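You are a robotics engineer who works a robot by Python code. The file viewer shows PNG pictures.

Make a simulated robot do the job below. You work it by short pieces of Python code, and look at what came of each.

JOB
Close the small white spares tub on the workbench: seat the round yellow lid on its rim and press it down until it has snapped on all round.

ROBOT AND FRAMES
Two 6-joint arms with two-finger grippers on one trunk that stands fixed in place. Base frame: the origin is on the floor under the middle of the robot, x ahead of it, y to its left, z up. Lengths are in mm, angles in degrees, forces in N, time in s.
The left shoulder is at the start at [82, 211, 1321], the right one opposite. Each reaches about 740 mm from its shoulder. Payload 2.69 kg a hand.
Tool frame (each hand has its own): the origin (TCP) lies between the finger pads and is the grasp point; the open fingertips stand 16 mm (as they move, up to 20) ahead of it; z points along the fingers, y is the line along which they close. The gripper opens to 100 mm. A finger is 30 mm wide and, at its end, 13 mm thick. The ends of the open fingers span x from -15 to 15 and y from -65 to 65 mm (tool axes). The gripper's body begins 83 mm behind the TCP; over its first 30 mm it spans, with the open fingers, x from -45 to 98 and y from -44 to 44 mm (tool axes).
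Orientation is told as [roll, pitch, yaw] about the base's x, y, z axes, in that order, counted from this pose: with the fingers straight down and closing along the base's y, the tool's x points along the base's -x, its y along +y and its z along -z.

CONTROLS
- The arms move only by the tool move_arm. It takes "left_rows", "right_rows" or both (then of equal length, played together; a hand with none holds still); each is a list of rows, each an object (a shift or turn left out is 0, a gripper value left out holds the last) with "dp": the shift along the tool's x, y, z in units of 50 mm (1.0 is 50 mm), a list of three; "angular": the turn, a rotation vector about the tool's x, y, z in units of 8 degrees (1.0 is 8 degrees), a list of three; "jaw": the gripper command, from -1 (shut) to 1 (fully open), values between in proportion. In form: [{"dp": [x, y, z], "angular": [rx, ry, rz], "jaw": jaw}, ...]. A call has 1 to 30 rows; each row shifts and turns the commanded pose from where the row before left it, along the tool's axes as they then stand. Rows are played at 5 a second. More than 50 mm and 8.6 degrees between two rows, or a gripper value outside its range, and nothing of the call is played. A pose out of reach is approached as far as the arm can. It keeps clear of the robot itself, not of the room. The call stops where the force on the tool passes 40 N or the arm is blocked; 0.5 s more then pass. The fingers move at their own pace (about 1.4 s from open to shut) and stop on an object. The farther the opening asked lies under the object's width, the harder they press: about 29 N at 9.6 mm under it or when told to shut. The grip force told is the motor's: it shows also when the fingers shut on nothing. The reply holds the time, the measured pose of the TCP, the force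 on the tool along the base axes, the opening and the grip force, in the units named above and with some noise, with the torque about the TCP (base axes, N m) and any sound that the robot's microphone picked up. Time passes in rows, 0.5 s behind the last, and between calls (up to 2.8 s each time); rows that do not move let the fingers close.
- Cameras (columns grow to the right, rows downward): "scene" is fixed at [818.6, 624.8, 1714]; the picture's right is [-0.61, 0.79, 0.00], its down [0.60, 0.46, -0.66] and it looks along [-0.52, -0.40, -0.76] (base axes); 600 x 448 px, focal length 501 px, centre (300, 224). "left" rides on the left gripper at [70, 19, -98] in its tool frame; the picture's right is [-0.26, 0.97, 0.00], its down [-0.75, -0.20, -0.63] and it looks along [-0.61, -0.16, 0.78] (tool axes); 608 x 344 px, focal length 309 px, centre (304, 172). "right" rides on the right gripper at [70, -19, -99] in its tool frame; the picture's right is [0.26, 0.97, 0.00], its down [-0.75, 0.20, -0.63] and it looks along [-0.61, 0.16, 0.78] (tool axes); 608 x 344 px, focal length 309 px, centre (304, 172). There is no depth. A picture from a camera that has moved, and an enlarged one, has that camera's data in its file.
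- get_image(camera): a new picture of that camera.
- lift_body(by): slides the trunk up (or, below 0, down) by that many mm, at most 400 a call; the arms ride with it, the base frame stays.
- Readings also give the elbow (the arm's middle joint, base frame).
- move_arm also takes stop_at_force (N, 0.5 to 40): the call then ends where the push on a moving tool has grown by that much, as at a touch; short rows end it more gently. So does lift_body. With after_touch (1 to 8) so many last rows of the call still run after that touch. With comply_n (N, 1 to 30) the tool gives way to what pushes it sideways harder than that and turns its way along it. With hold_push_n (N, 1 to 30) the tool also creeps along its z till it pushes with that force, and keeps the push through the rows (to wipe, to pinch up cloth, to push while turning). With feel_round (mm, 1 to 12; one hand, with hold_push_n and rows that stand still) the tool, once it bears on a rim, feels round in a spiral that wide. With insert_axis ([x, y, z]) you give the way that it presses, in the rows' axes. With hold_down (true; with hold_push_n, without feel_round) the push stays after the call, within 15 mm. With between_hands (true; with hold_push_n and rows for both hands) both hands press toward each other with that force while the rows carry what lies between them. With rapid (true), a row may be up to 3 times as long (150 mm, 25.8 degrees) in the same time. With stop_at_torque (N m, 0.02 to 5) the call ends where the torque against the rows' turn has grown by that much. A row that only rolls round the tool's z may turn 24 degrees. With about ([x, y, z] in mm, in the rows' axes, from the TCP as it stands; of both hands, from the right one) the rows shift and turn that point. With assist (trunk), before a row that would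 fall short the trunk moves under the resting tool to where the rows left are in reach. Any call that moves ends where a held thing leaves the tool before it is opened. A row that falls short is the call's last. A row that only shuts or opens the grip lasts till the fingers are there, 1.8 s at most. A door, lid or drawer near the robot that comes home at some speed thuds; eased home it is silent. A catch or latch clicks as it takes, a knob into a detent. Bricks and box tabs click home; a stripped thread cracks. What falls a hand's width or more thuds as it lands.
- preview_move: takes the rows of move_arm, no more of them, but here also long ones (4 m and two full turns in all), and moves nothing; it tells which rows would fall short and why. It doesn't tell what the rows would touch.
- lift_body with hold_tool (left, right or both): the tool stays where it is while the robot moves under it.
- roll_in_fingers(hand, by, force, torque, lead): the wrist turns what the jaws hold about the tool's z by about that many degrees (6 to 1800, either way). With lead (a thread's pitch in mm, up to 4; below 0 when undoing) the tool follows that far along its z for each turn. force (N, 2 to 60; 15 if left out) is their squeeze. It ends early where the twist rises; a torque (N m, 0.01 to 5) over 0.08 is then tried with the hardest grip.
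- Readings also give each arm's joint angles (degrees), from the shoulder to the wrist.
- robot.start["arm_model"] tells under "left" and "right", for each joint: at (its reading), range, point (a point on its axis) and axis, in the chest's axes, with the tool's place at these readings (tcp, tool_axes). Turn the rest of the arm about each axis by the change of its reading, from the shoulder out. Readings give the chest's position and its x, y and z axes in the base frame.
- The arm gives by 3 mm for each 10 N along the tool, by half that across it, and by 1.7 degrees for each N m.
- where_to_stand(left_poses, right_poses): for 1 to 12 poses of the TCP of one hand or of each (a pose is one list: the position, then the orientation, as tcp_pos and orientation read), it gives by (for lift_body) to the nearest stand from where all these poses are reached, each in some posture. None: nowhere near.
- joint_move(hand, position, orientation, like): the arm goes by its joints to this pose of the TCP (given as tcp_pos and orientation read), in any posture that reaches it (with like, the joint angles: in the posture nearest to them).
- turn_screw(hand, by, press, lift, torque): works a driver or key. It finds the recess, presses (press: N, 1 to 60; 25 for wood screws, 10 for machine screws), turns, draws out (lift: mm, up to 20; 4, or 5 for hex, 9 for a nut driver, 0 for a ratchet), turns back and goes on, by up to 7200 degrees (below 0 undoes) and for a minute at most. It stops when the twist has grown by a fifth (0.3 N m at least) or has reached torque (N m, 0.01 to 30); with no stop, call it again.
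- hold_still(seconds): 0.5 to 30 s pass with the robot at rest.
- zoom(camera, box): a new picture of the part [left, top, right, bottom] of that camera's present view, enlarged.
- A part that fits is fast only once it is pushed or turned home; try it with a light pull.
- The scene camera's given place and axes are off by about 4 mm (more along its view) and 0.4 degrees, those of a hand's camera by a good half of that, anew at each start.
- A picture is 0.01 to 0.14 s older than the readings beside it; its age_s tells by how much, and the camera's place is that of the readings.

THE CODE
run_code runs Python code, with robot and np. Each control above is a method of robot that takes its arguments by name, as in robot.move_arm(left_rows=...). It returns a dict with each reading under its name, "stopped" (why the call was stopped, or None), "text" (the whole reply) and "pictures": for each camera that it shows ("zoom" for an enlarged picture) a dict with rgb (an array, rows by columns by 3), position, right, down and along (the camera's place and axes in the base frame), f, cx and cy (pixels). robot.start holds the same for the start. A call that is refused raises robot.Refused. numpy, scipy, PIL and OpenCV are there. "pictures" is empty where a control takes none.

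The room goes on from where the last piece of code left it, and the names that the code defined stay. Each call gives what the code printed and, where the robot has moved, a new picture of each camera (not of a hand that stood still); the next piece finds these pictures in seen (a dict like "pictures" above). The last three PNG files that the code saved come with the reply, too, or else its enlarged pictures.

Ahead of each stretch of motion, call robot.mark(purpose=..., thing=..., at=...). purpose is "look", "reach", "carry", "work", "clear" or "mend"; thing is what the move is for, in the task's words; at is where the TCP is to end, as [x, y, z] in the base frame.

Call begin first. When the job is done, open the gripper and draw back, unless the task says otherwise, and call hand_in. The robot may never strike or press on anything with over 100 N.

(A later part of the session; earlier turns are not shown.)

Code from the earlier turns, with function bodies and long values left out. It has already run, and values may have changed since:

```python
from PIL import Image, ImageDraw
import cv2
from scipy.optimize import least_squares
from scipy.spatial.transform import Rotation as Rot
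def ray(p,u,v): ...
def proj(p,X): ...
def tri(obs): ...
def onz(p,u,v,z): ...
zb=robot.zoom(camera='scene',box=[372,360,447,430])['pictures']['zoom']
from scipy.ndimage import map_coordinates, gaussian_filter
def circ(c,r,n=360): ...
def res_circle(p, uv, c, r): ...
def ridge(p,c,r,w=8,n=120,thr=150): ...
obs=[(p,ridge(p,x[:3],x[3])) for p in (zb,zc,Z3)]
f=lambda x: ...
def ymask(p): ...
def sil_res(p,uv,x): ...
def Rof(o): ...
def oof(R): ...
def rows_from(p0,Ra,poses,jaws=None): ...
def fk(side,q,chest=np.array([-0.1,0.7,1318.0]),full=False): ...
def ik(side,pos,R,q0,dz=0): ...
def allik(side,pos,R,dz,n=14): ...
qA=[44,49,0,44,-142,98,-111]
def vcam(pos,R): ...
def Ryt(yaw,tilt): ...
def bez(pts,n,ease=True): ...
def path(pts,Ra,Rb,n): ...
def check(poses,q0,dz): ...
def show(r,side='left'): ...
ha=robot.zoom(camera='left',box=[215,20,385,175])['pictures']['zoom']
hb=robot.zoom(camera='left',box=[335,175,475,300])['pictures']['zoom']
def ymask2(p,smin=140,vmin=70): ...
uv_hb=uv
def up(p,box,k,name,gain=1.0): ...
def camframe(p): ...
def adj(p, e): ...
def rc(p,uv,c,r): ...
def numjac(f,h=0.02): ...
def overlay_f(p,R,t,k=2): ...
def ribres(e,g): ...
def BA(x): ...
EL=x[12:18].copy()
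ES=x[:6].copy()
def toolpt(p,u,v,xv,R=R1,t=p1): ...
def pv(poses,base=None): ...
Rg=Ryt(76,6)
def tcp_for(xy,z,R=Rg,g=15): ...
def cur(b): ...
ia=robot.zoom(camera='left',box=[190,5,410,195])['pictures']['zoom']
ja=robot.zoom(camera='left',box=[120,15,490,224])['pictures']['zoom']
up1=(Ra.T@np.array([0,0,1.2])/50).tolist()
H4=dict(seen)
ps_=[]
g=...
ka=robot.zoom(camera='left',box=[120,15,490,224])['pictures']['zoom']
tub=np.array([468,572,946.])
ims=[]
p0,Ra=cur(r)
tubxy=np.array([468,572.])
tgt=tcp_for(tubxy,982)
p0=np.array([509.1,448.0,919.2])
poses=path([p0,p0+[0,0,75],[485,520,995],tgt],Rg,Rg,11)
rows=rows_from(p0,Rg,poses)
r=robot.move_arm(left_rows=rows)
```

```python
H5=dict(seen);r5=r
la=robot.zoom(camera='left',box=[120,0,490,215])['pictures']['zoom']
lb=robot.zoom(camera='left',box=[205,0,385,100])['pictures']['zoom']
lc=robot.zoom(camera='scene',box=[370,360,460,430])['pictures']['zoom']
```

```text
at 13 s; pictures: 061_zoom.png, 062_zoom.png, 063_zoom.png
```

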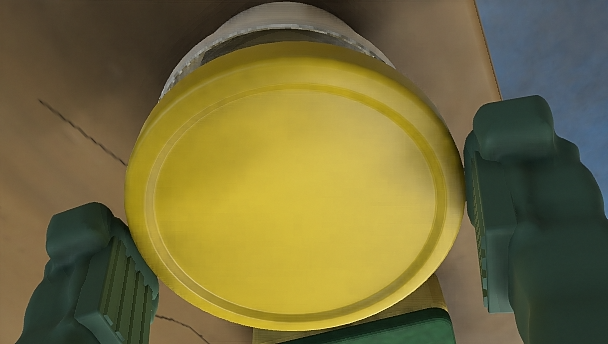

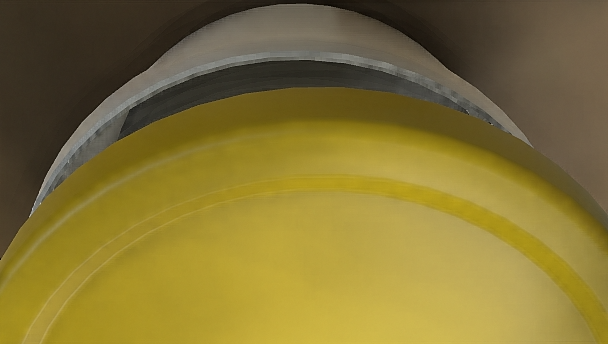

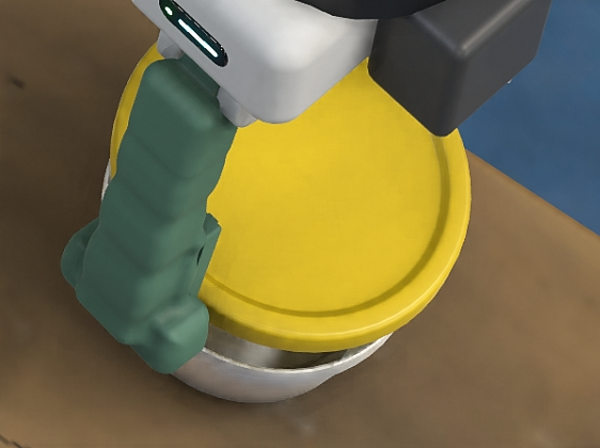

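```python
def lidpts(c,tilt,shape,n=120):
    R_,h,bev=shape
    T=Rot.from_rotvec(np.radians([tilt[0],tilt[1],0])).as_matrix()
    prof=[(R_,-h)]+[(R_-bev+bev*np.cos(a),-bev+bev*np.sin(a)) for a in np.radians([0,30,60,90])]
    return np.vstack([circ([0,0,z],r_,n) for r_,z in prof])@T.T+c
def silr(p,uv,c,tilt,shape):
    a=proj(p,lidpts(np.array(c),tilt,shape))
    from scipy.spatial import ConvexHull
    eq=ConvexHull(a).equations
    return (uv@eq[:,:2].T+eq[:,2]).max(1)
def yedge(p,smin=130,vmin=45,step=4):
    uv=ymask2(p,smin,vmin)
    c=uv.mean(0);d=uv-c;uv=uv+.5*d/np.linalg.norm(d,axis=1)[:,None]
    return uv[::step]
flat=[(adj(p,EL),yedge(p)) for p in(ha,ia,ja)]
def f(x):
    return np.concatenate([silr(p,uv,x[3+3*i:6+3*i],[0,0],x[:3])/.7 for i,(p,uv) in enumerate(flat)]+[(x[3:6]-x[6:9])/.9,(x[6:9]-x[9:12])/.9])
s=least_squares(f,[42,9,1.5]+[510,449,913]*3,jac=numjac(f),loss='soft_l1');print(s.x.round(2),np.std(s.fun));shape=s.x[:3].copy()
res={}
for n,p in(('ha',ha),('ia',ia),('ja',ja),('ka',ka),('la',la)):
    uv=yedge(p);pp=adj(p,EL);c0=[510,449,913] if n!='la' else [467,572,975]
    f=lambda x:silr(pp,uv,x[:3],x[3:5],shape)
    s=least_squares(f,c0+[0,0],jac=numjac(f),loss='cauchy',f_scale=.7);print(n,s.x.round(2),np.median(np.abs(s.fun)).round(2));res[n]=s.x
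im=Image.fromarray(la['rgb']).resize((1216,688),Image.BICUBIC);d=ImageDraw.Draw(im)
for u,v in yedge(la): d.point((2*u,2*v),fill='red')
for u,v in proj(adj(la,EL),lidpts(res['la'][:3],res['la'][3:],shape)): d.point((2*u,2*v),fill='blue')
im.save('lid.png')
up(lb,[0,0,608,240],2,'lb.png',1.8)
up(lc,[90,130,420,420],3,'lc.png',1.2)
```

```text
[ 41.78   7.61  -0.06 509.97 449.39 913.05 508.87 449.96 913.37 509.24 448.49 912.76] 1.1875379786988227
ha [509.9  449.38 913.21  -0.22  -0.35] 0.33
ia [508.8  450.02 913.23  -0.02  -0.61] 0.51
ja [509.12 448.52 912.77  -0.31  -0.38] 0.65
ka [509.13 449.74 912.48   0.2   -0.4 ] 0.64
la [465.   571.81 972.52   1.46  -0.41] 0.59
at 13 s; pictures: lid.png, lb.png, lc.png
```

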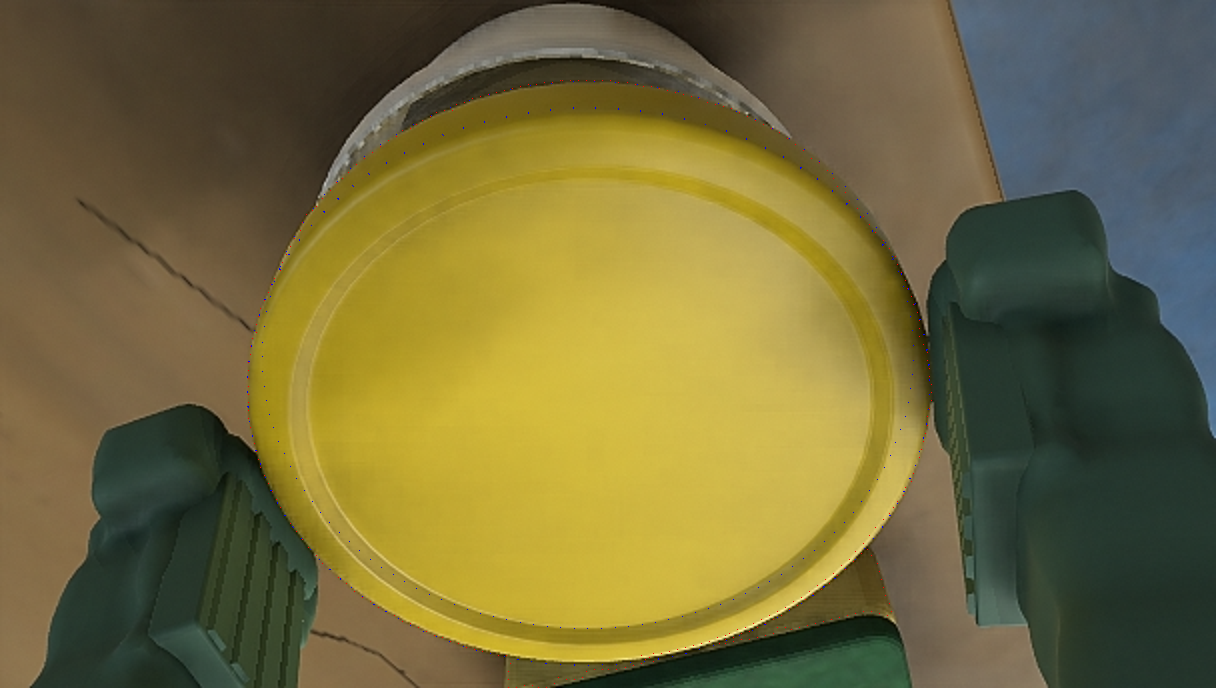

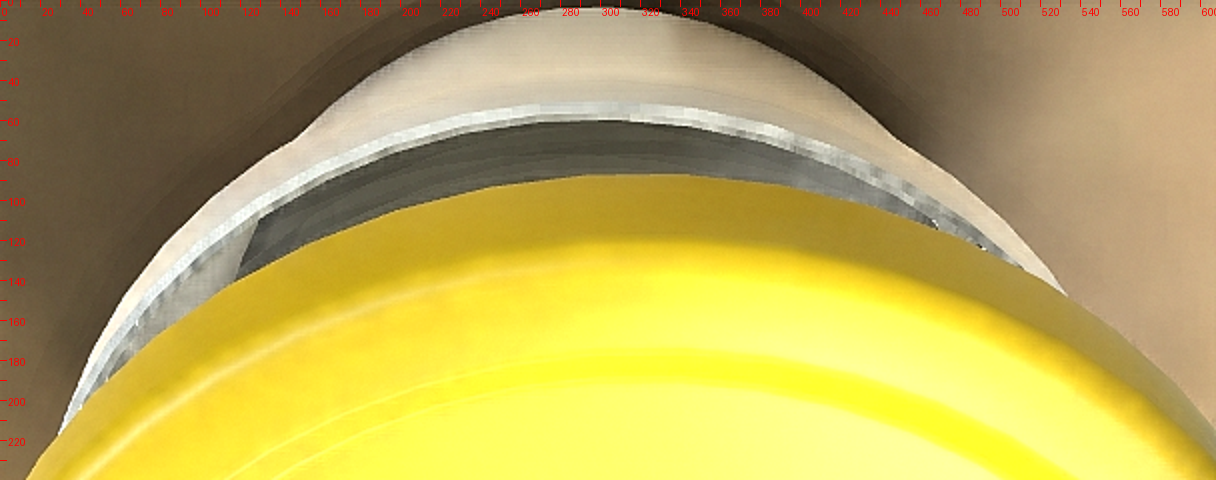

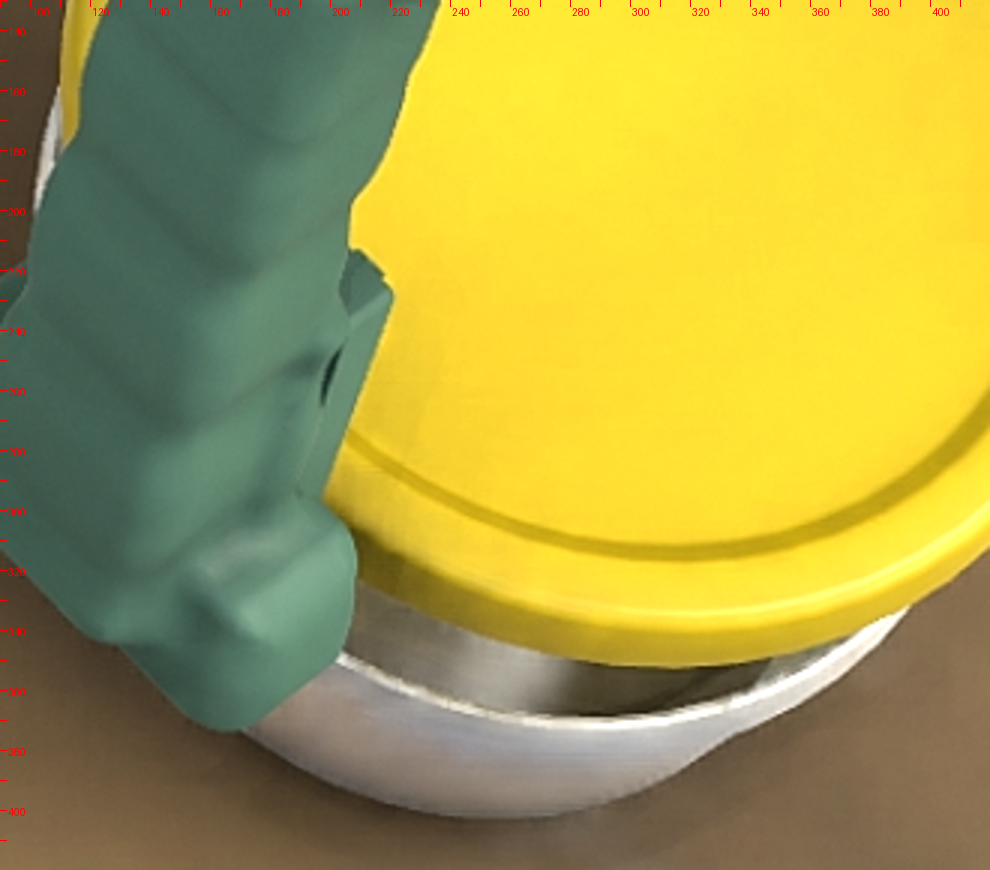

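```python
from scipy.spatial import ConvexHull
def gedge(p,pp,c,tilt,shape,w=6,n=160):
    a=proj(pp,lidpts(np.array(c),tilt,shape,360));hv=a[ConvexHull(a).vertices];hv=np.vstack([hv,hv[:1]])
    s_=np.r_[0,np.cumsum(np.linalg.norm(np.diff(hv,axis=0),axis=1))];u=np.linspace(0,s_[-1],n,endpoint=False)
    pts=np.stack([np.interp(u,s_,hv[:,k]) for k in(0,1)],1)
    t=np.roll(pts,-1,0)-np.roll(pts,1,0);t/=np.linalg.norm(t,axis=1)[:,None];nn=np.stack([t[:,1],-t[:,0]],1)
    if ((pts-pts.mean(0))*nn).sum()<0: nn=-nn
    I=p['rgb'].astype(float);Y=gaussian_filter((I[...,0]+I[...,1])/2-I[...,2]*1.0,.7)/(gaussian_filter(I.mean(2),.7)+40)
    Y=gaussian_filter((I[...,0]*.3+I[...,1]*.7)-I[...,2],.7)
    s=np.arange(-w,w+.01,.25);out=[];H,W=Y.shape
    for q,m in zip(pts,nn):
        if not(w<q[0]<W-w and w<q[1]<H-w): continue
        L=q+s[:,None]*m;val=map_coordinates(Y,[L[:,1]-.5,L[:,0]-.5],order=1);g=-np.gradient(gaussian_filter(val,2),.25);i=g.argmax()
        if 2<i<len(s)-3 and g[i]>5: out.append(L[i])
    return np.array(out)
E={n:gedge(p,adj(p,EL),res[n][:3],res[n][3:],shape) for n,p in(('ha',ha),('ia',ia),('ja',ja),('ka',ka),('la',la))}
flat=[(adj(p,EL),E[n]) for n,p in(('ha',ha),('ia',ia),('ja',ja))]
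def f(x):
    return np.concatenate([silr(p,uv,x[3+3*i:6+3*i],[0,0],x[:3])/.4 for i,(p,uv) in enumerate(flat)]+[(x[3:6]-x[6:9])/.9,(x[6:9]-x[9:12])/.9])
s=least_squares(f,[42,9,1.5]+[510,449,913]*3,jac=numjac(f),loss='soft_l1');print(s.x.round(2),np.std(s.fun));shape=s.x[:3].copy()
for n,p in(('ha',ha),('ia',ia),('ja',ja),('ka',ka),('la',la)):
    uv=E[n];pp=adj(p,EL)
    f=lambda x:silr(pp,uv,x[:3],x[3:5],shape)
    s=least_squares(f,res[n],jac=numjac(f),loss='cauchy',f_scale=.5);print(n,len(uv),s.x.round(2),np.median(np.abs(s.fun)).round(2));res[n]=s.x
m_=np.array([(75,408),(130,327),(200,253),(300,187),(400,142),(500,118),(600,111),(700,120),(800,148),(900,192),(1000,255)])/2
pp=adj(lb,EL)
ss=least_squares(lambda y:rc(pp,m_,y[:3],38.5),[467,572,946]);print('rim manual',ss.x.round(2),ss.fun.round(2))
uvr=ridge(pp,ss.x,38.5,w=7,n=360,thr=80);print(len(uvr))
for z in (943,945,947,949):
    a=least_squares(lambda y:rc(pp,uvr,[y[0],y[1],z],y[2]),[467,572,38.5],loss='soft_l1',f_scale=.2)
    b=least_squares(lambda y:rc(adj(hb,EL),uv_hb,[y[0],y[1],z],y[2]),[467,572,38.5],loss='soft_l1',f_scale=.2)
    c=least_squares(lambda y:rc(pp,m_,[y[0],y[1],z],b.x[2]),[467,572],loss='soft_l1',f_scale=.2)
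    print(z,a.x.round(2),np.std(a.fun).round(2),'| first view',b.x.round(2),'| fixed r',c.x.round(2),np.std(c.fun).round(2))
```

```text
[ 41.49   8.56   0.89 509.87 449.11 914.27 508.57 449.65 914.6  508.84 447.98 913.98] 2.1951670638925407
ha 160 [509.86 449.08 914.28   0.1    0.08] 0.11
ia 160 [508.57 449.64 914.59   0.06   0.06] 0.13
ja 160 [508.84 447.97 914.01  -0.     0.09] 0.1
ka 160 [508.75 449.2  914.03   0.02   0.11] 0.12
la 159 [464.58 571.4  974.12   0.07   0.02] 0.14
rim manual [466.7  570.9  946.29] [ 0.06 -0.08 -0.01 -0.09  0.05  0.09  0.08  0.05 -0.13 -0.15  0.12]
50
943 [467.76 572.74  39.77] 0.18 | first view [468.04 575.93  39.22] | fixed r [467.63 572.41] 0.1
945 [467.13 571.62  39.14] 0.17 | first view [468.24 572.9   38.65] | fixed r [467.02 571.35] 0.1
947 [466.49 570.5   38.51] 0.17 | first view [468.44 569.88  38.08] | fixed r [466.41 570.29] 0.09
949 [465.86 569.38  37.88] 0.17 | first view [468.64 566.85  37.52] | fixed r [465.79 569.24] 0.09
at 13 s; pictures: none, as the robot has not moved
```

```python
p0,Ra=cur(r)
d=np.array([1.9,-0.8,0])
offs=[d*.6+[0,0,-5],d+[0,0,-10],d+[0,0,-14],d+[0,0,-16.5]]+[d+[0,0,-16.5-1.2*k] for k in range(1,10)]
poses=[(p0+o,Ra) for o in offs]
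r=robot.move_arm(left_rows=rows_from(p0,Ra,poses),stop_at_force=3);show(r)
```

```text
{'stopped': "stopped in row 9 (left hand): the force on the tool changed by as much as was asked; the commanded pose now lies on the row's line, as far along as the tool got", 'time_s': 15.5, 'left_tcp_pos': [469.7, 570.1, 960.6], 'left_orientation': [0.1, -6.2, 75.9], 'left_ft_force': [-0.4, -0.1, 0.2], 'left_torque': [0.05, 0.06, 0.0], 'left_opening': 85.4, 'left_grip_force': 26.7, 'left_joint angles': [46.9, 62.6, 0.0, 32.5, -141.1, 94.8, -140.4], 'left_elbow': [247.9, 440.5, 1149.7], "left joints allow a turn about the tool's z of": [30.0, -310.0], 'trunk travel left (down, up)': [-755.0, 185.0], 'chest position': [0.3, 0.1, 1196.0], 'stopped in row 9 (left hand)': "the force on the tool changed by as much as was asked; the commanded pose now lies on the row's line, as far along as the tool got"}
  > left joints allow a turn about the tool's z of: [30.0, -310.0]
  > stopped in row 9 (left hand): the force on the tool changed by as much as was asked; the commanded pose now lies on the row's line, as far along as the tool got
at 16 s; pictures: scene, left
```

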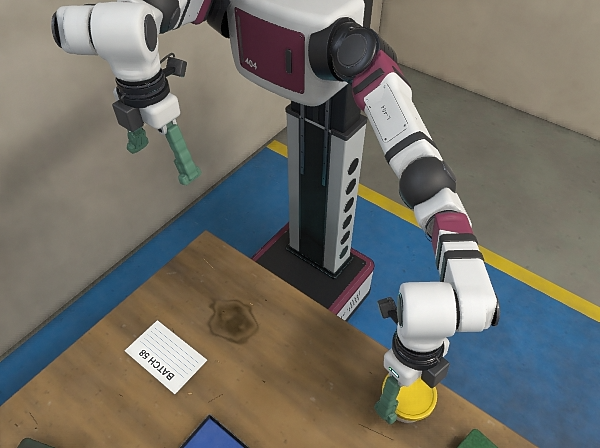

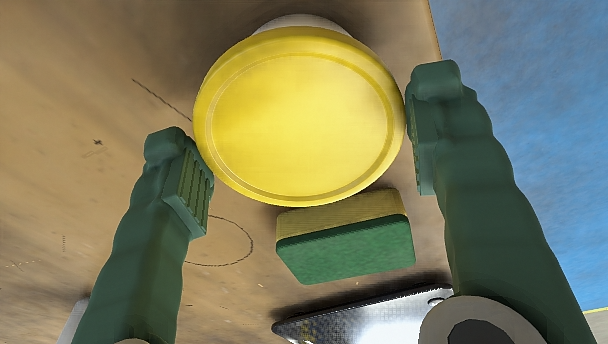

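```python
H6=dict(seen);r6=r
ma=robot.zoom(camera='left',box=[120,0,490,215])['pictures']['zoom']
mb=robot.zoom(camera='left',box=[205,0,385,100])['pictures']['zoom']
mc=robot.zoom(camera='scene',box=[370,360,460,430])['pictures']['zoom']
def fitlid(p,e,c0):
    pp=adj(p,e);x=np.r_[c0,0,0]
    for w in(10,5):
        uv=gedge(p,pp,x[:3],x[3:],shape,w=w)
        f=lambda x:silr(pp,uv,x[:3],x[3:5],shape)
        s=least_squares(f,x,jac=numjac(f),loss='cauchy',f_scale=.5);x=s.x
    return x,len(uv),np.median(np.abs(s.fun))
c0=res['la'][:3]+np.array(r6['left_tcp_pos'])-np.array(r5['left_tcp_pos'])
L6=fitlid(ma,EL,c0);print(L6,c0)
def baseedge(p,pp,c,rad,a0,a1,w=10):
    t=np.radians(np.linspace(a0,a1,50));X=np.stack([c[0]+rad*np.cos(t),c[1]+rad*np.sin(t),np.full(50,c[2])],1)
    pts=proj(pp,X);tt=np.gradient(pts,axis=0);tt/=np.linalg.norm(tt,axis=1)[:,None];nn=np.stack([tt[:,1],-tt[:,0]],1)
    if ((pts-proj(pp,c))*nn).sum()<0: nn=-nn
    Y=gaussian_filter(p['rgb'][...,2].astype(float),.7);s=np.arange(-w,w+.01,.25);out=[]
    for q,m in zip(pts,nn):
        L=q+s[:,None]*m;val=map_coordinates(Y,[L[:,1]-.5,L[:,0]-.5],order=1,mode='nearest');g=-np.gradient(gaussian_filter(val,2),.25);i=g.argmax()
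        if 2<i<len(s)-3 and g[i]>3: out.append(L[i])
    return np.array(out)
for n,p in(('hb',hb),('lb',lb),('mb',mb)):
    pp=adj(p,EL);c=np.array([467.5,571,905.6]);rad=34
    for w in(16,8):
        uv=baseedge(p,pp,c,rad,-100-(70 if n=='hb' else 42),-100+(70 if n=='hb' else 42),w)
        if n=='hb':
            s=least_squares(lambda y:rc(pp,uv,[y[0],y[1],905.6],y[2]),[467,571,34],loss='cauchy',f_scale=.2);rad=rb=s.x[2]
        else:
            s=least_squares(lambda y:rc(pp,uv,[y[0],y[1],905.6],rb),[467,571],loss='cauchy',f_scale=.2);rad=rb
        c[:2]=s.x[:2]
    print(n,len(uv),s.x.round(2),np.median(np.abs(s.fun)).round(2))
```

```text
(array([467.13252324, 570.5824069 , 955.94109564,   0.0963131 ,   0.11893534]), 160, np.float64(0.2111594910551844)) [468.48324548 570.39979038 953.72310975]
hb 47 [468.38 571.21  31.81] 0.01
lb 48 [466.67 570.57] 0.03
mb 32 [466.22 571.33] 0.04
at 16 s; pictures: 066_zoom.png, 067_zoom.png, 068_zoom.png
```

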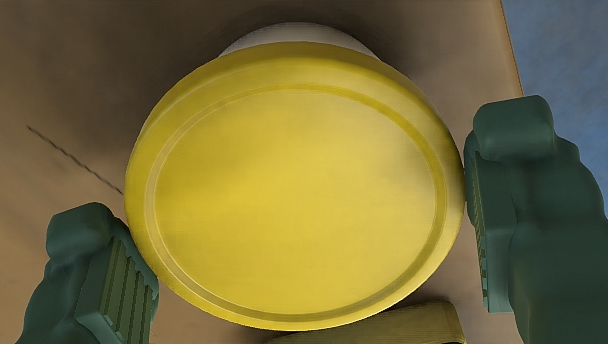

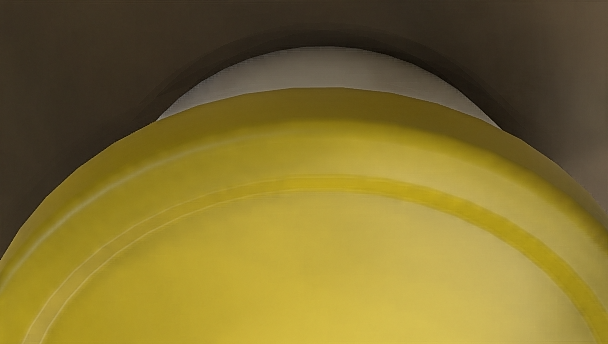

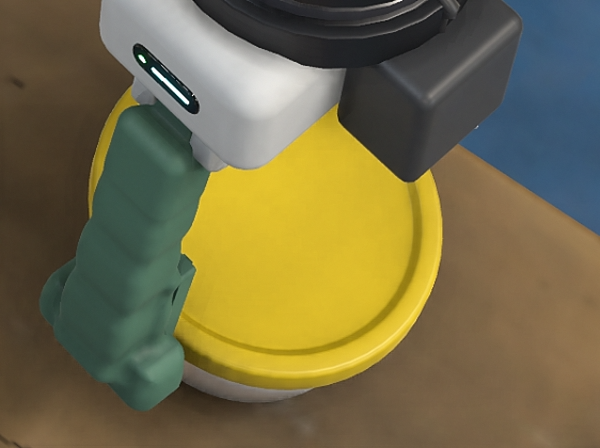

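```python
p0,Ra=cur(r)
d=np.array([-1.0,0.8,0])
offs=[d+[0,0,.6]]+[d+[0,0,-1.0*k] for k in range(0,9)]
r=robot.move_arm(left_rows=rows_from(p0,Ra,[(p0+o,Ra) for o in offs]),stop_at_force=5);show(r)
```

```text
{'stopped': "stopped in row 10 (left hand): the force on the tool changed by as much as was asked; the commanded pose now lies on the row's line, as far along as the tool got", 'time_s': 18.3, 'left_tcp_pos': [467.2, 571.1, 956.2], 'left_orientation': [-0.1, -6.2, 75.9], 'left_ft_force': [-0.7, 0.0, 2.5], 'left_torque': [0.07, 0.02, -0.02], 'left_opening': 85.4, 'left_grip_force': 26.4, 'left_joint angles': [46.6, 62.3, 0.0, 31.5, -141.0, 93.6, -140.8], 'left_elbow': [251.6, 443.3, 1148.0], "left joints allow a turn about the tool's z of": [30.0, -310.0], 'trunk travel left (down, up)': [-755.0, 185.0], 'chest position': [-0.8, 0.4, 1196.4], 'stopped in row 10 (left hand)': "the force on the tool changed by as much as was asked; the commanded pose now lies on the row's line, as far along as the tool got"}
  > left joints allow a turn about the tool's z of: [30.0, -310.0]
  > stopped in row 10 (left hand): the force on the tool changed by as much as was asked; the commanded pose now lies on the row's line, as far along as the tool got
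at 18 s; pictures: scene, left
```

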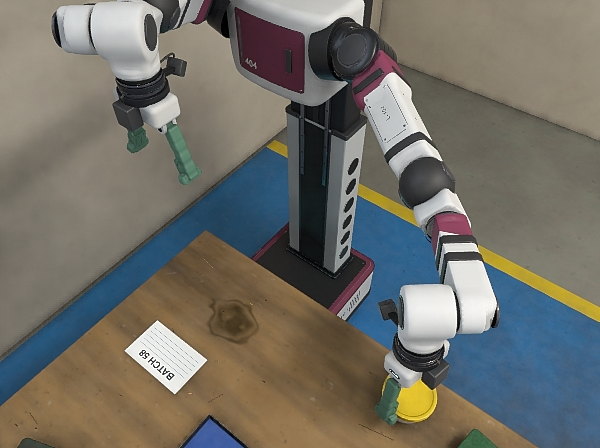

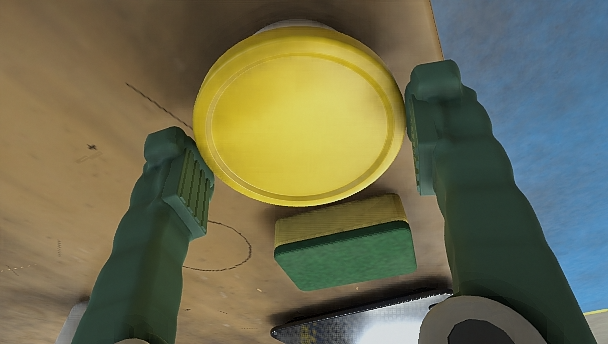

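```python
H7=dict(seen);r7=r
na=robot.zoom(camera='left',box=[120,0,490,215])['pictures']['zoom']
nb=robot.zoom(camera='left',box=[205,0,385,100])['pictures']['zoom']
nc=robot.zoom(camera='scene',box=[370,360,460,430])['pictures']['zoom']
L7=fitlid(na,EL,L6[0][:3]+[-1,.8,-4.4]);print(L7)
def fitbase(p,z=905.6,span=25,c0=(466.5,571)):
    pp=adj(p,EL);c=np.array([c0[0],c0[1],z])
    az=np.degrees(np.arctan2(*(pp['position']-c)[[1,0]]))
    for w in(12,6):
        uv=baseedge(p,pp,c,rb,az-span,az+span,w)
        s=least_squares(lambda y:rc(pp,uv,[y[0],y[1],z],rb),c[:2],loss='cauchy',f_scale=.2);c[:2]=s.x
    return c.round(2),len(uv),np.median(np.abs(s.fun)).round(2)
print(fitbase(nb))
for p,c0 in((lc,[465,571,974]),(mc,[467,571,956]),(nc,[466,571,951])):
    pp=adj(p,ES);uv=gedge(p,pp,c0,[0,0],shape,w=10);a=np.degrees(np.arctan2(*(uv-proj(pp,c0)).T[::-1]));uv=uv[(a>-15)&(a<115)]
    print(len(uv),least_squares(lambda y:silr(pp,uv,[y[0],y[1],c0[2]-2.4],[0,0],shape+[.5,0,0]),c0[:2],loss='cauchy',f_scale=.5,diff_step=1e-5).x.round(2))
print('rim in scene',least_squares(lambda y:rc(adj(zb,ES),obs[0][1],[y[0],y[1],944.6],y[2]),[467,572,38]).x.round(2))
```

```text
(array([466.4798038 , 572.30992155, 950.04841409,  -0.24129079,   0.09207364]), 160, np.float64(0.17346733015702398))
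(array([467. , 572.5, 905.6]), 50, np.float64(0.01))
45 [462.98 572.28]
56 [466.64 572.41]
37 [466.45 571.82]
rim in scene [468.14 573.03  38.57]
at 18 s; pictures: 071_zoom.png, 072_zoom.png, 073_zoom.png
```

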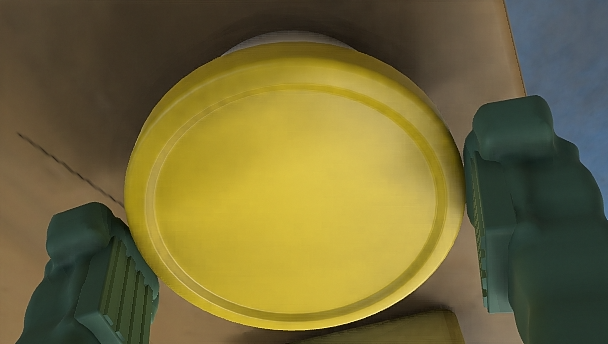

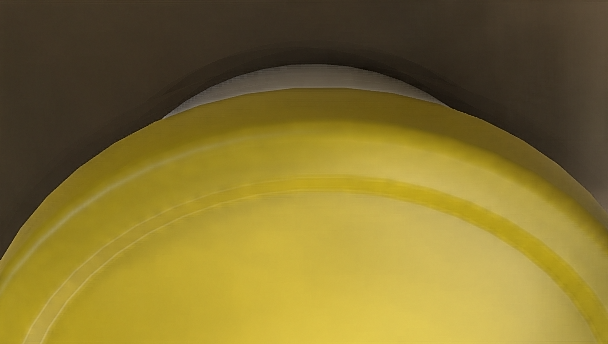

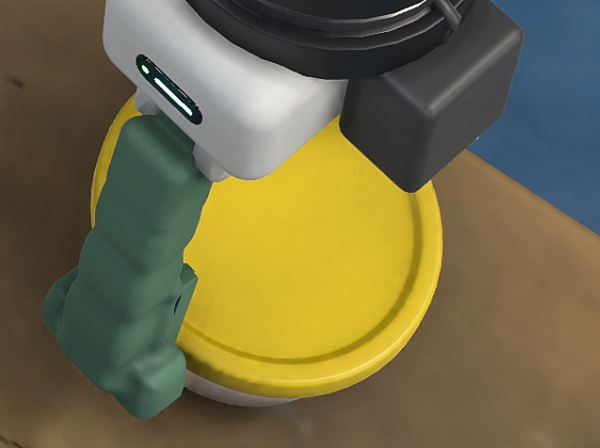

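```python
p0,Ra=cur(r)
robot.mark(purpose='work',thing='round yellow lid',at=(p0+[0,0,-3]).round(1).tolist())
offs=[[0,0,-1.2*k] for k in range(1,14)]
r=robot.move_arm(left_rows=rows_from(p0,Ra,[(p0+o,Ra) for o in offs]),stop_at_force=27);show(r)
```

```text
{'stopped': None, 'time_s': 21.2, 'left_tcp_pos': [468.6, 569.1, 955.8], 'left_orientation': [-0.6, -6.8, 75.9], 'left_ft_force': [0.7, 1.8, 27.1], 'left_torque': [0.07, 0.11, -0.01], 'left_opening': 85.4, 'left_grip_force': 26.8, 'left_joint angles': [46.7, 62.0, 0.0, 30.7, -141.3, 92.4, -141.1], 'left_elbow': [251.4, 441.8, 1147.3], "left joints allow a turn about the tool's z of": [30.0, -310.0], 'trunk travel left (down, up)': [-755.0, 185.0], 'chest position': [-2.9, -3.9, 1196.4], 'heard': 'snap'}
  > left joints allow a turn about the tool's z of: [30.0, -310.0]
  > heard: snap
at 21 s; pictures: scene, right
```

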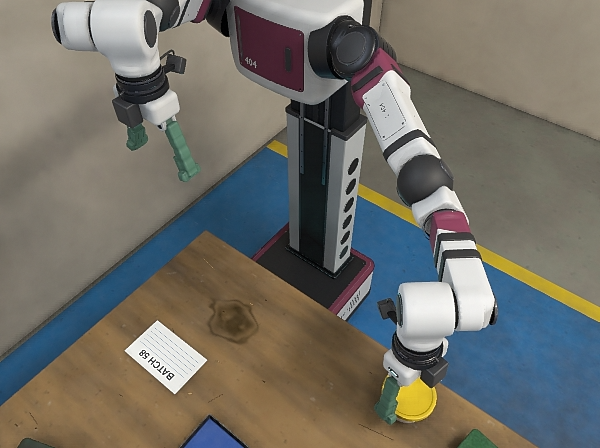

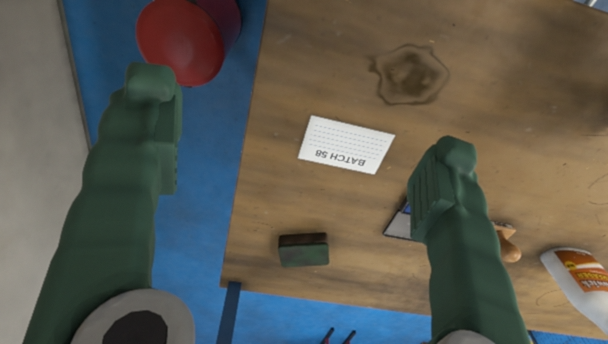

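```python
r8=r
g8=robot.get_image(camera='left')['pictures']['left']
oa=robot.zoom(camera='left',box=[120,0,490,215])['pictures']['zoom']
ob=robot.zoom(camera='left',box=[205,0,385,100])['pictures']['zoom']
oc=robot.zoom(camera='scene',box=[370,360,460,430])['pictures']['zoom']
L8=fitlid(oa,EL,L7[0][:3]);print(L8)
print(fitbase(ob))
for p in (na,oa): print(p['position'],p['along'],p['right'])
Image.fromarray(np.hstack([nc['rgb'],oc['rgb']])).save('c1.png')
Image.fromarray(np.hstack([na['rgb'],oa['rgb']])).save('c2.png')
Image.fromarray(np.hstack([nb['rgb'],ob['rgb']])).save('c3.png')
```

```text
(array([467.05974682, 571.09382283, 950.85501677,   0.1781082 ,  -0.3025554 ]), 160, np.float64(0.19611450748220527))
(array([467.66, 571.93, 905.6 ]), 50, np.float64(0.02))
[ 429.7  498.4 1046.5] [ 0.3254  0.6284 -0.7065] [-0.8751  0.4831  0.0267]
[ 429.   496.3 1046.1] [ 0.3347  0.6342 -0.697 ] [-0.874   0.4855  0.022 ]
at 21 s; pictures: c1.png, c2.png, c3.png
```

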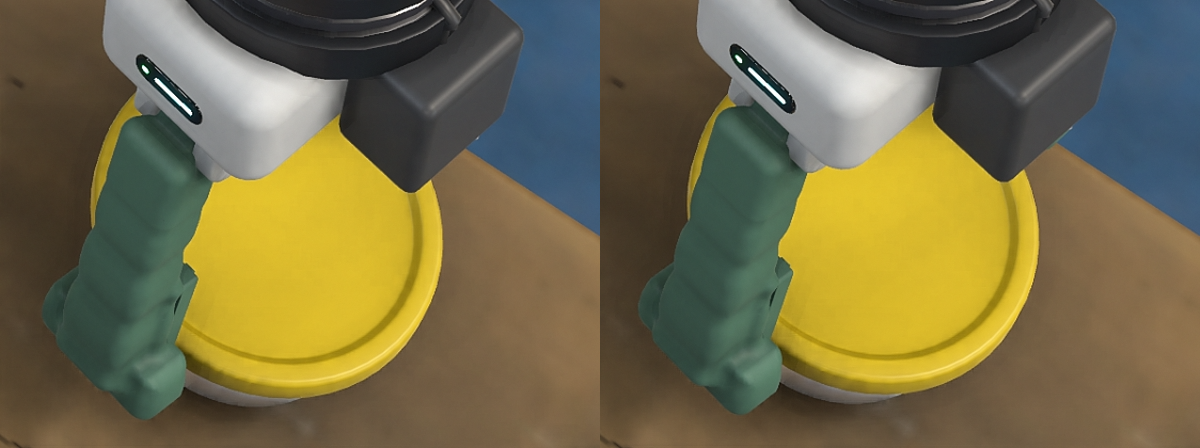

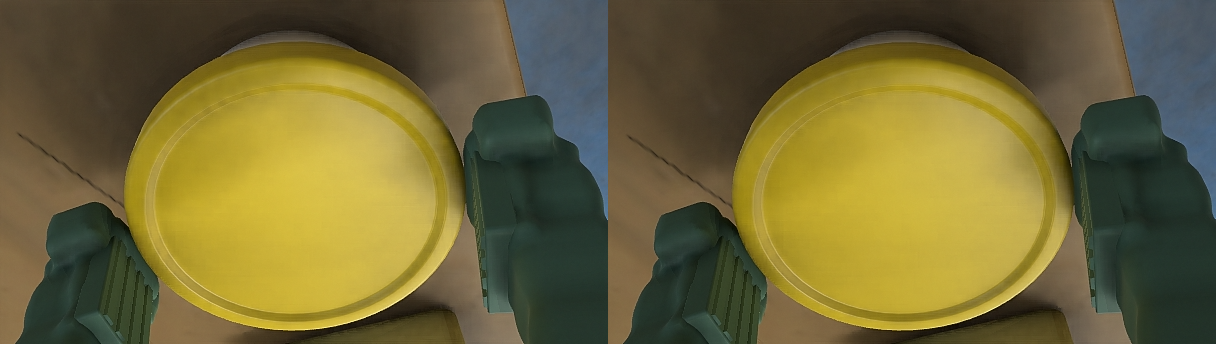

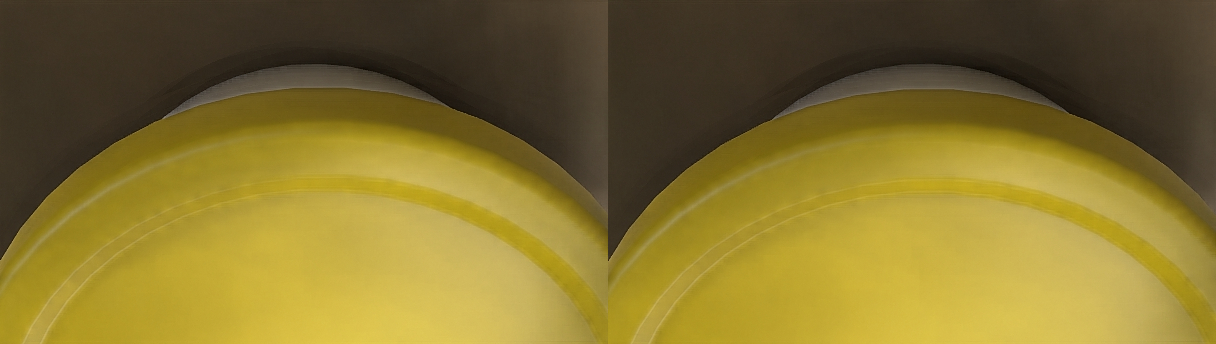

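```python
def scene_meas(p,c0):
    pp=adj(p,ES);uv=gedge(p,pp,c0,[0,0],shape,w=9,n=360);a=np.degrees(np.arctan2(*(uv-proj(pp,c0)).T[::-1]));k=((a>-15)&(a<115))|(a>165)|(a<-140);uv=uv[k]
    s=least_squares(lambda y:silr(pp,uv,[y[0],y[1],c0[2]],[0,0],shape+[y[2],0,0]),[c0[0],c0[1],.4],loss='cauchy',f_scale=.4,jac=numjac(lambda y:silr(pp,uv,[y[0],y[1],c0[2]],[0,0],shape+[y[2],0,0])))
    c=np.array([468,573,903.1]);az=np.degrees(np.arctan2(*(pp['position']-c)[[1,0]]))
    for w in (10,5):
        ub=baseedge(p,pp,c,32.1,az-32,az+32,w)
        b=least_squares(lambda y:rc(pp,ub,[y[0],y[1],903.1],32.1),c[:2],loss='cauchy',f_scale=.2);c[:2]=b.x
    return s.x.round(2),len(uv),c.round(2),len(ub)
for n,p,z in(('held over',lc,972),('first touch',mc,953.5),('seated',nc,948.5),('snapped',oc,948.5)):
    print(n,scene_meas(p,[467,572,z]))
pp=adj(zb,ES);c=np.array([468,573,903.1]);ub=baseedge(zb,pp,c,32.1,-30,50,10);print('tub at start',least_squares(lambda y:rc(pp,ub,[y[0],y[1],903.1],32.1),c[:2],loss='cauchy',f_scale=.2).x)
up(hb,[130,20,470,320],3,'hb.png',1.6)
up(ja,[100,10,480,330],3,'ja.png',1.2)
```

```text
held over (array([465.95, 573.66,   0.64]), 130, array([467.84, 572.58, 903.1 ]), 38)
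first touch (array([466.8 , 572.19,   0.44]), 178, array([467.71, 572.63, 903.1 ]), 29)
seated (array([466.77, 572.82,   0.33]), 163, array([468.67, 573.13, 903.1 ]), 28)
snapped (array([468.65, 572.43,   0.7 ]), 178, array([468.29, 572.39, 903.1 ]), 29)
tub at start [467.79618455 572.69517732]
at 21 s; pictures: hb.png, ja.png
```

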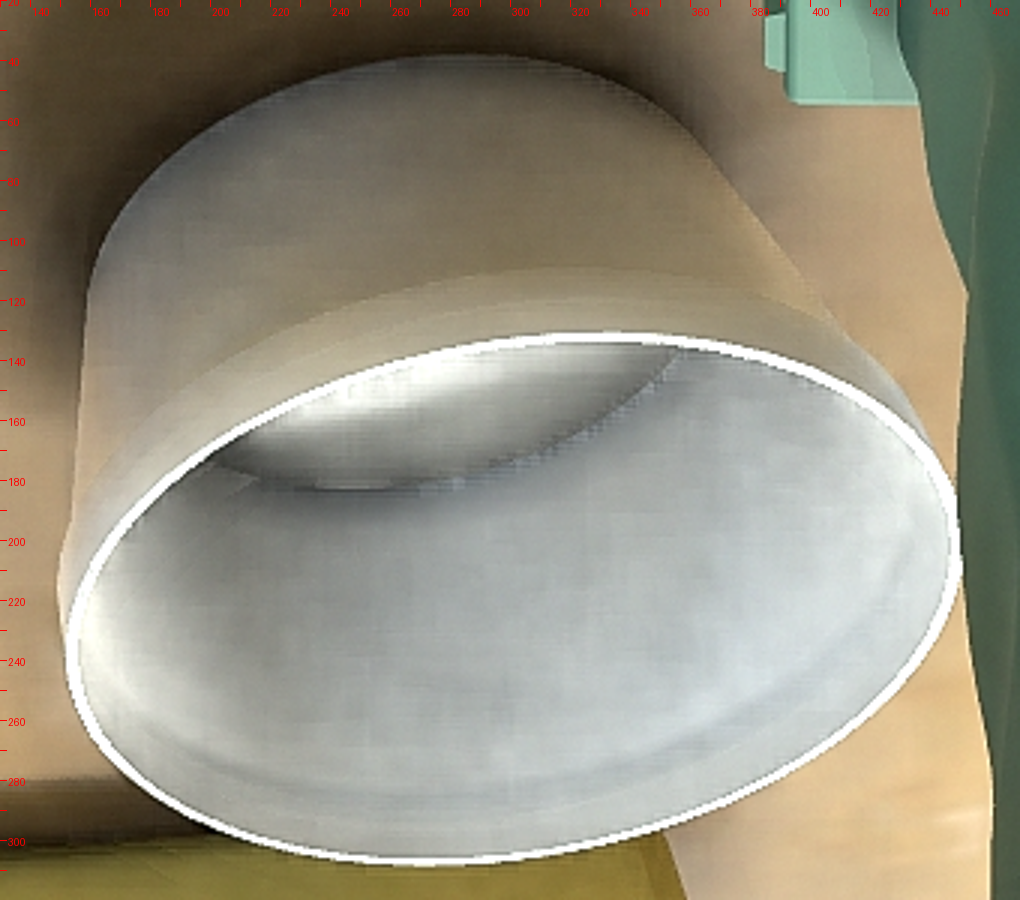

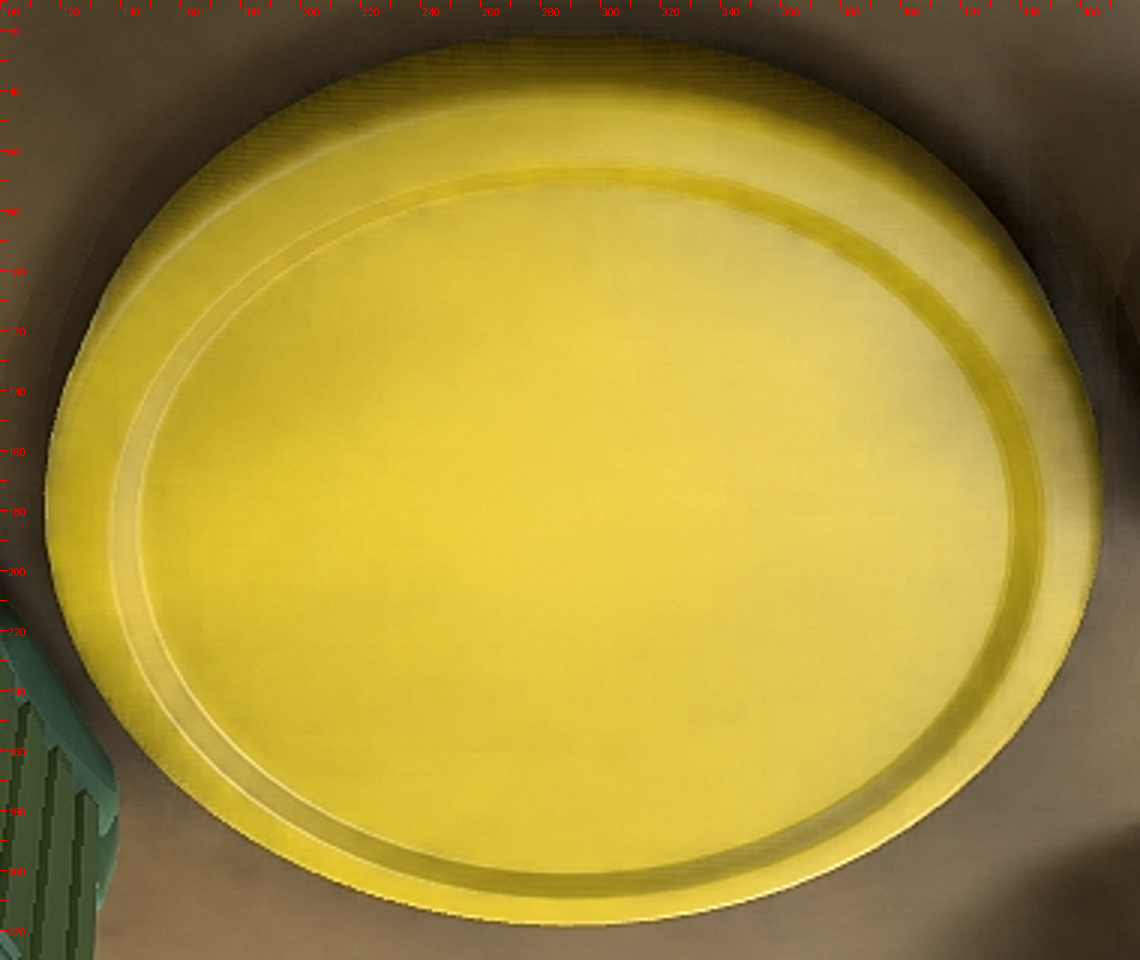

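```python
zt=905.6
def ortho(p,e,box=(430,660,440,720),k=2):
    xs_=np.arange(box[0],box[1],1/k);ys_=np.arange(box[2],box[3],1/k);X,Y=np.meshgrid(xs_,ys_)
    uv=proj(adj(p,e),np.stack([X.ravel(),Y.ravel(),np.full(X.size,zt)],1)).reshape(X.shape+(2,))
    return cv2.remap(p['rgb'],(uv[...,0]-.5).astype(np.float32),(uv[...,1]-.5).astype(np.float32),cv2.INTER_CUBIC)
def refine(pa,pb):
    # track bench texture from pa to pb, solve the pose of pb relative to pa (bench plane known)
    A=cv2.cvtColor(pa['rgb'],cv2.COLOR_RGB2GRAY);B=cv2.cvtColor(pb['rgb'],cv2.COLOR_RGB2GRAY)
    A=cv2.GaussianBlur(A,(0,0),.8);B=cv2.GaussianBlur(B,(0,0),.8)
    ua=np.array([(126,84),(140,93),(155,103),(170,113),(182,122),(92,147),(59,243),(215,222),(232,227),(247,238),(252,250),(243,263),(222,269),(200,270),(15,267),(228,313),(251,325),(255,289)],np.float32)
    return A,B,ua
A,B,ua=refine(H7['left'],g8)
Image.fromarray(np.vstack([H7['left']['rgb'],g8['rgb']])).resize((1216,1376),Image.BICUBIC).save('pair.png')
# dense fit on high-passed bench pixels
def hp(p):
    g=p['rgb'].astype(float).mean(2);return (gaussian_filter(g,.9)-gaussian_filter(g,3.5))/(gaussian_filter(g,3.5)+20)*100
m=np.zeros((344,608),np.uint8)
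for poly in([(10,10),(200,10),(175,115),(135,125),(95,240),(60,290),(10,290)],[(212,215),(262,215),(265,335),(195,335),(197,250)]): cv2.fillPoly(m,[np.array(poly)],1)
vv,uu=np.nonzero(m)
def dense(pa,pb):
    a=adj(pa,EL);b=adj(pb,EL);Ia=hp(pa);Ib=hp(pb)
    d=a['along']+np.outer((uu+.5-304)/309,a['right'])+np.outer((vv+.5-172)/309,a['down']);X=a['position']+d*((zt-a['position'][2])/d[:,2])[:,None]
    def f(e):
        uv=proj(adj(b,e),X);return np.r_[(map_coordinates(Ib,[uv[:,1]-.5,uv[:,0]-.5],order=1,mode='nearest')-Ia[vv,uu])/2.,e[:3]/1.2,e[3:]/.12]
    s=least_squares(f,np.zeros(6),jac=numjac(f,.01),max_nfev=40);return s.x,np.sqrt(np.diag(np.linalg.inv(s.jac.T@s.jac)))
for n,pb,zz,Lx in(('first touch',H6['left'],ma,L6),('snapped',g8,oa,L8)):
    e,se=dense(H7['left'],pb);pp=adj(adj(zz,EL),e);uv=gedge(zz,adj(zz,EL),Lx[0][:3],Lx[0][3:],shape,w=5)
    f=lambda x:silr(pp,uv,x[:3],x[3:5],shape);s=least_squares(f,Lx[0],jac=numjac(f),loss='cauchy',f_scale=.5)
    print(n,e.round(2),se.round(2),'lid',s.x.round(2))
print('seated',L7[0].round(2))
```

```text
first touch [ 0.41  0.11  0.83  0.01 -0.04  0.01] [0.04 0.05 0.04 0.01 0.01 0.01] lid [467.13 571.32 955.45   0.06   0.09]
snapped [ 0.73 -0.76  0.53  0.07  0.11  0.03] [0.03 0.04 0.04 0.01 0.01 0.01] lid [466.07 571.34 949.86   0.16  -0.17]
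seated [466.48 572.31 950.05  -0.24   0.09]
at 21 s; pictures: pair.png
```

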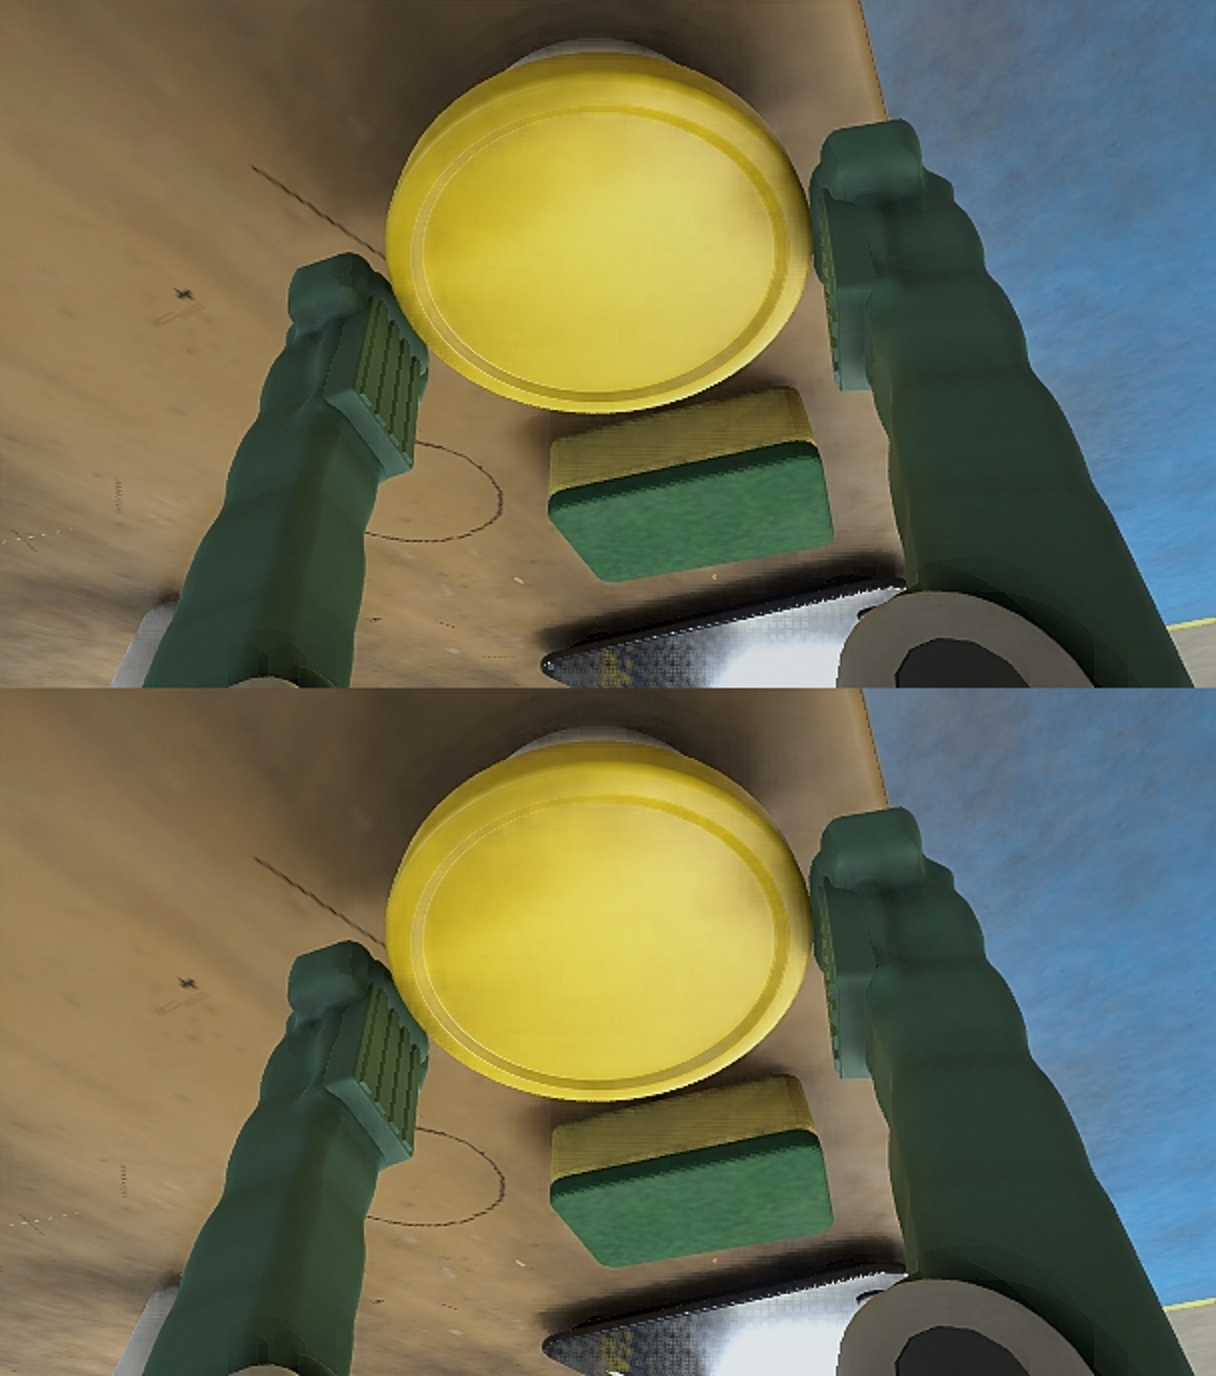

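```python
p0,Ra=cur(r)
offs=[[0,0,-1.2*k] for k in range(1,5)]+[[0,0,-4.8]]*2
r=robot.move_arm(left_rows=rows_from(p0,Ra,[(p0+o,Ra) for o in offs]),stop_at_force=9);show(r)
r9=r
g9=robot.get_image(camera='left')['pictures']['left']
pa_=robot.zoom(camera='left',box=[120,0,490,215])['pictures']['zoom']
def lid_on_bench(pb,zz,c0):
    Lx=fitlid(zz,EL,c0)
    e,se=dense(H7['left'],pb);pp=adj(adj(zz,EL),e);uv=gedge(zz,adj(zz,EL),Lx[0][:3],Lx[0][3:],shape,w=5)
    f=lambda x:silr(pp,uv,x[:3],x[3:5],shape);s=least_squares(f,Lx[0],jac=numjac(f),loss='cauchy',f_scale=.5)
    return e.round(2),s.x.round(2)
print(lid_on_bench(g9,pa_,L8[0][:3]))
```

```text
{'stopped': None, 'time_s': 22.6, 'left_tcp_pos': [466.7, 570.2, 954.6], 'left_orientation': [-1.0, -7.2, 76.1], 'left_ft_force': [0.7, 2.4, 32.3], 'left_mean force': [0.53, 1.3, 31.95], 'left_torque': [0.04, -0.05, 0.02], 'left_opening': 85.4, 'left_grip_force': 26.3, 'left_joint angles': [46.2, 62.0, 0.0, 30.9, -140.6, 91.7, -141.0], 'left_elbow': [251.8, 440.5, 1146.1], "left joints allow a turn about the tool's z of": [30.0, -310.0], 'trunk travel left (down, up)': [-755.0, 185.0], 'chest position': [-4.7, -5.5, 1196.6]}
  > left joints allow a turn about the tool's z of: [30.0, -310.0]
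(array([ 1.71,  0.57,  0.21, -0.05, -0.12,  0.04]), array([466.22, 571.08, 949.67,   0.18,   0.11]))
at 23 s; pictures: scene, 082_zoom.png
```

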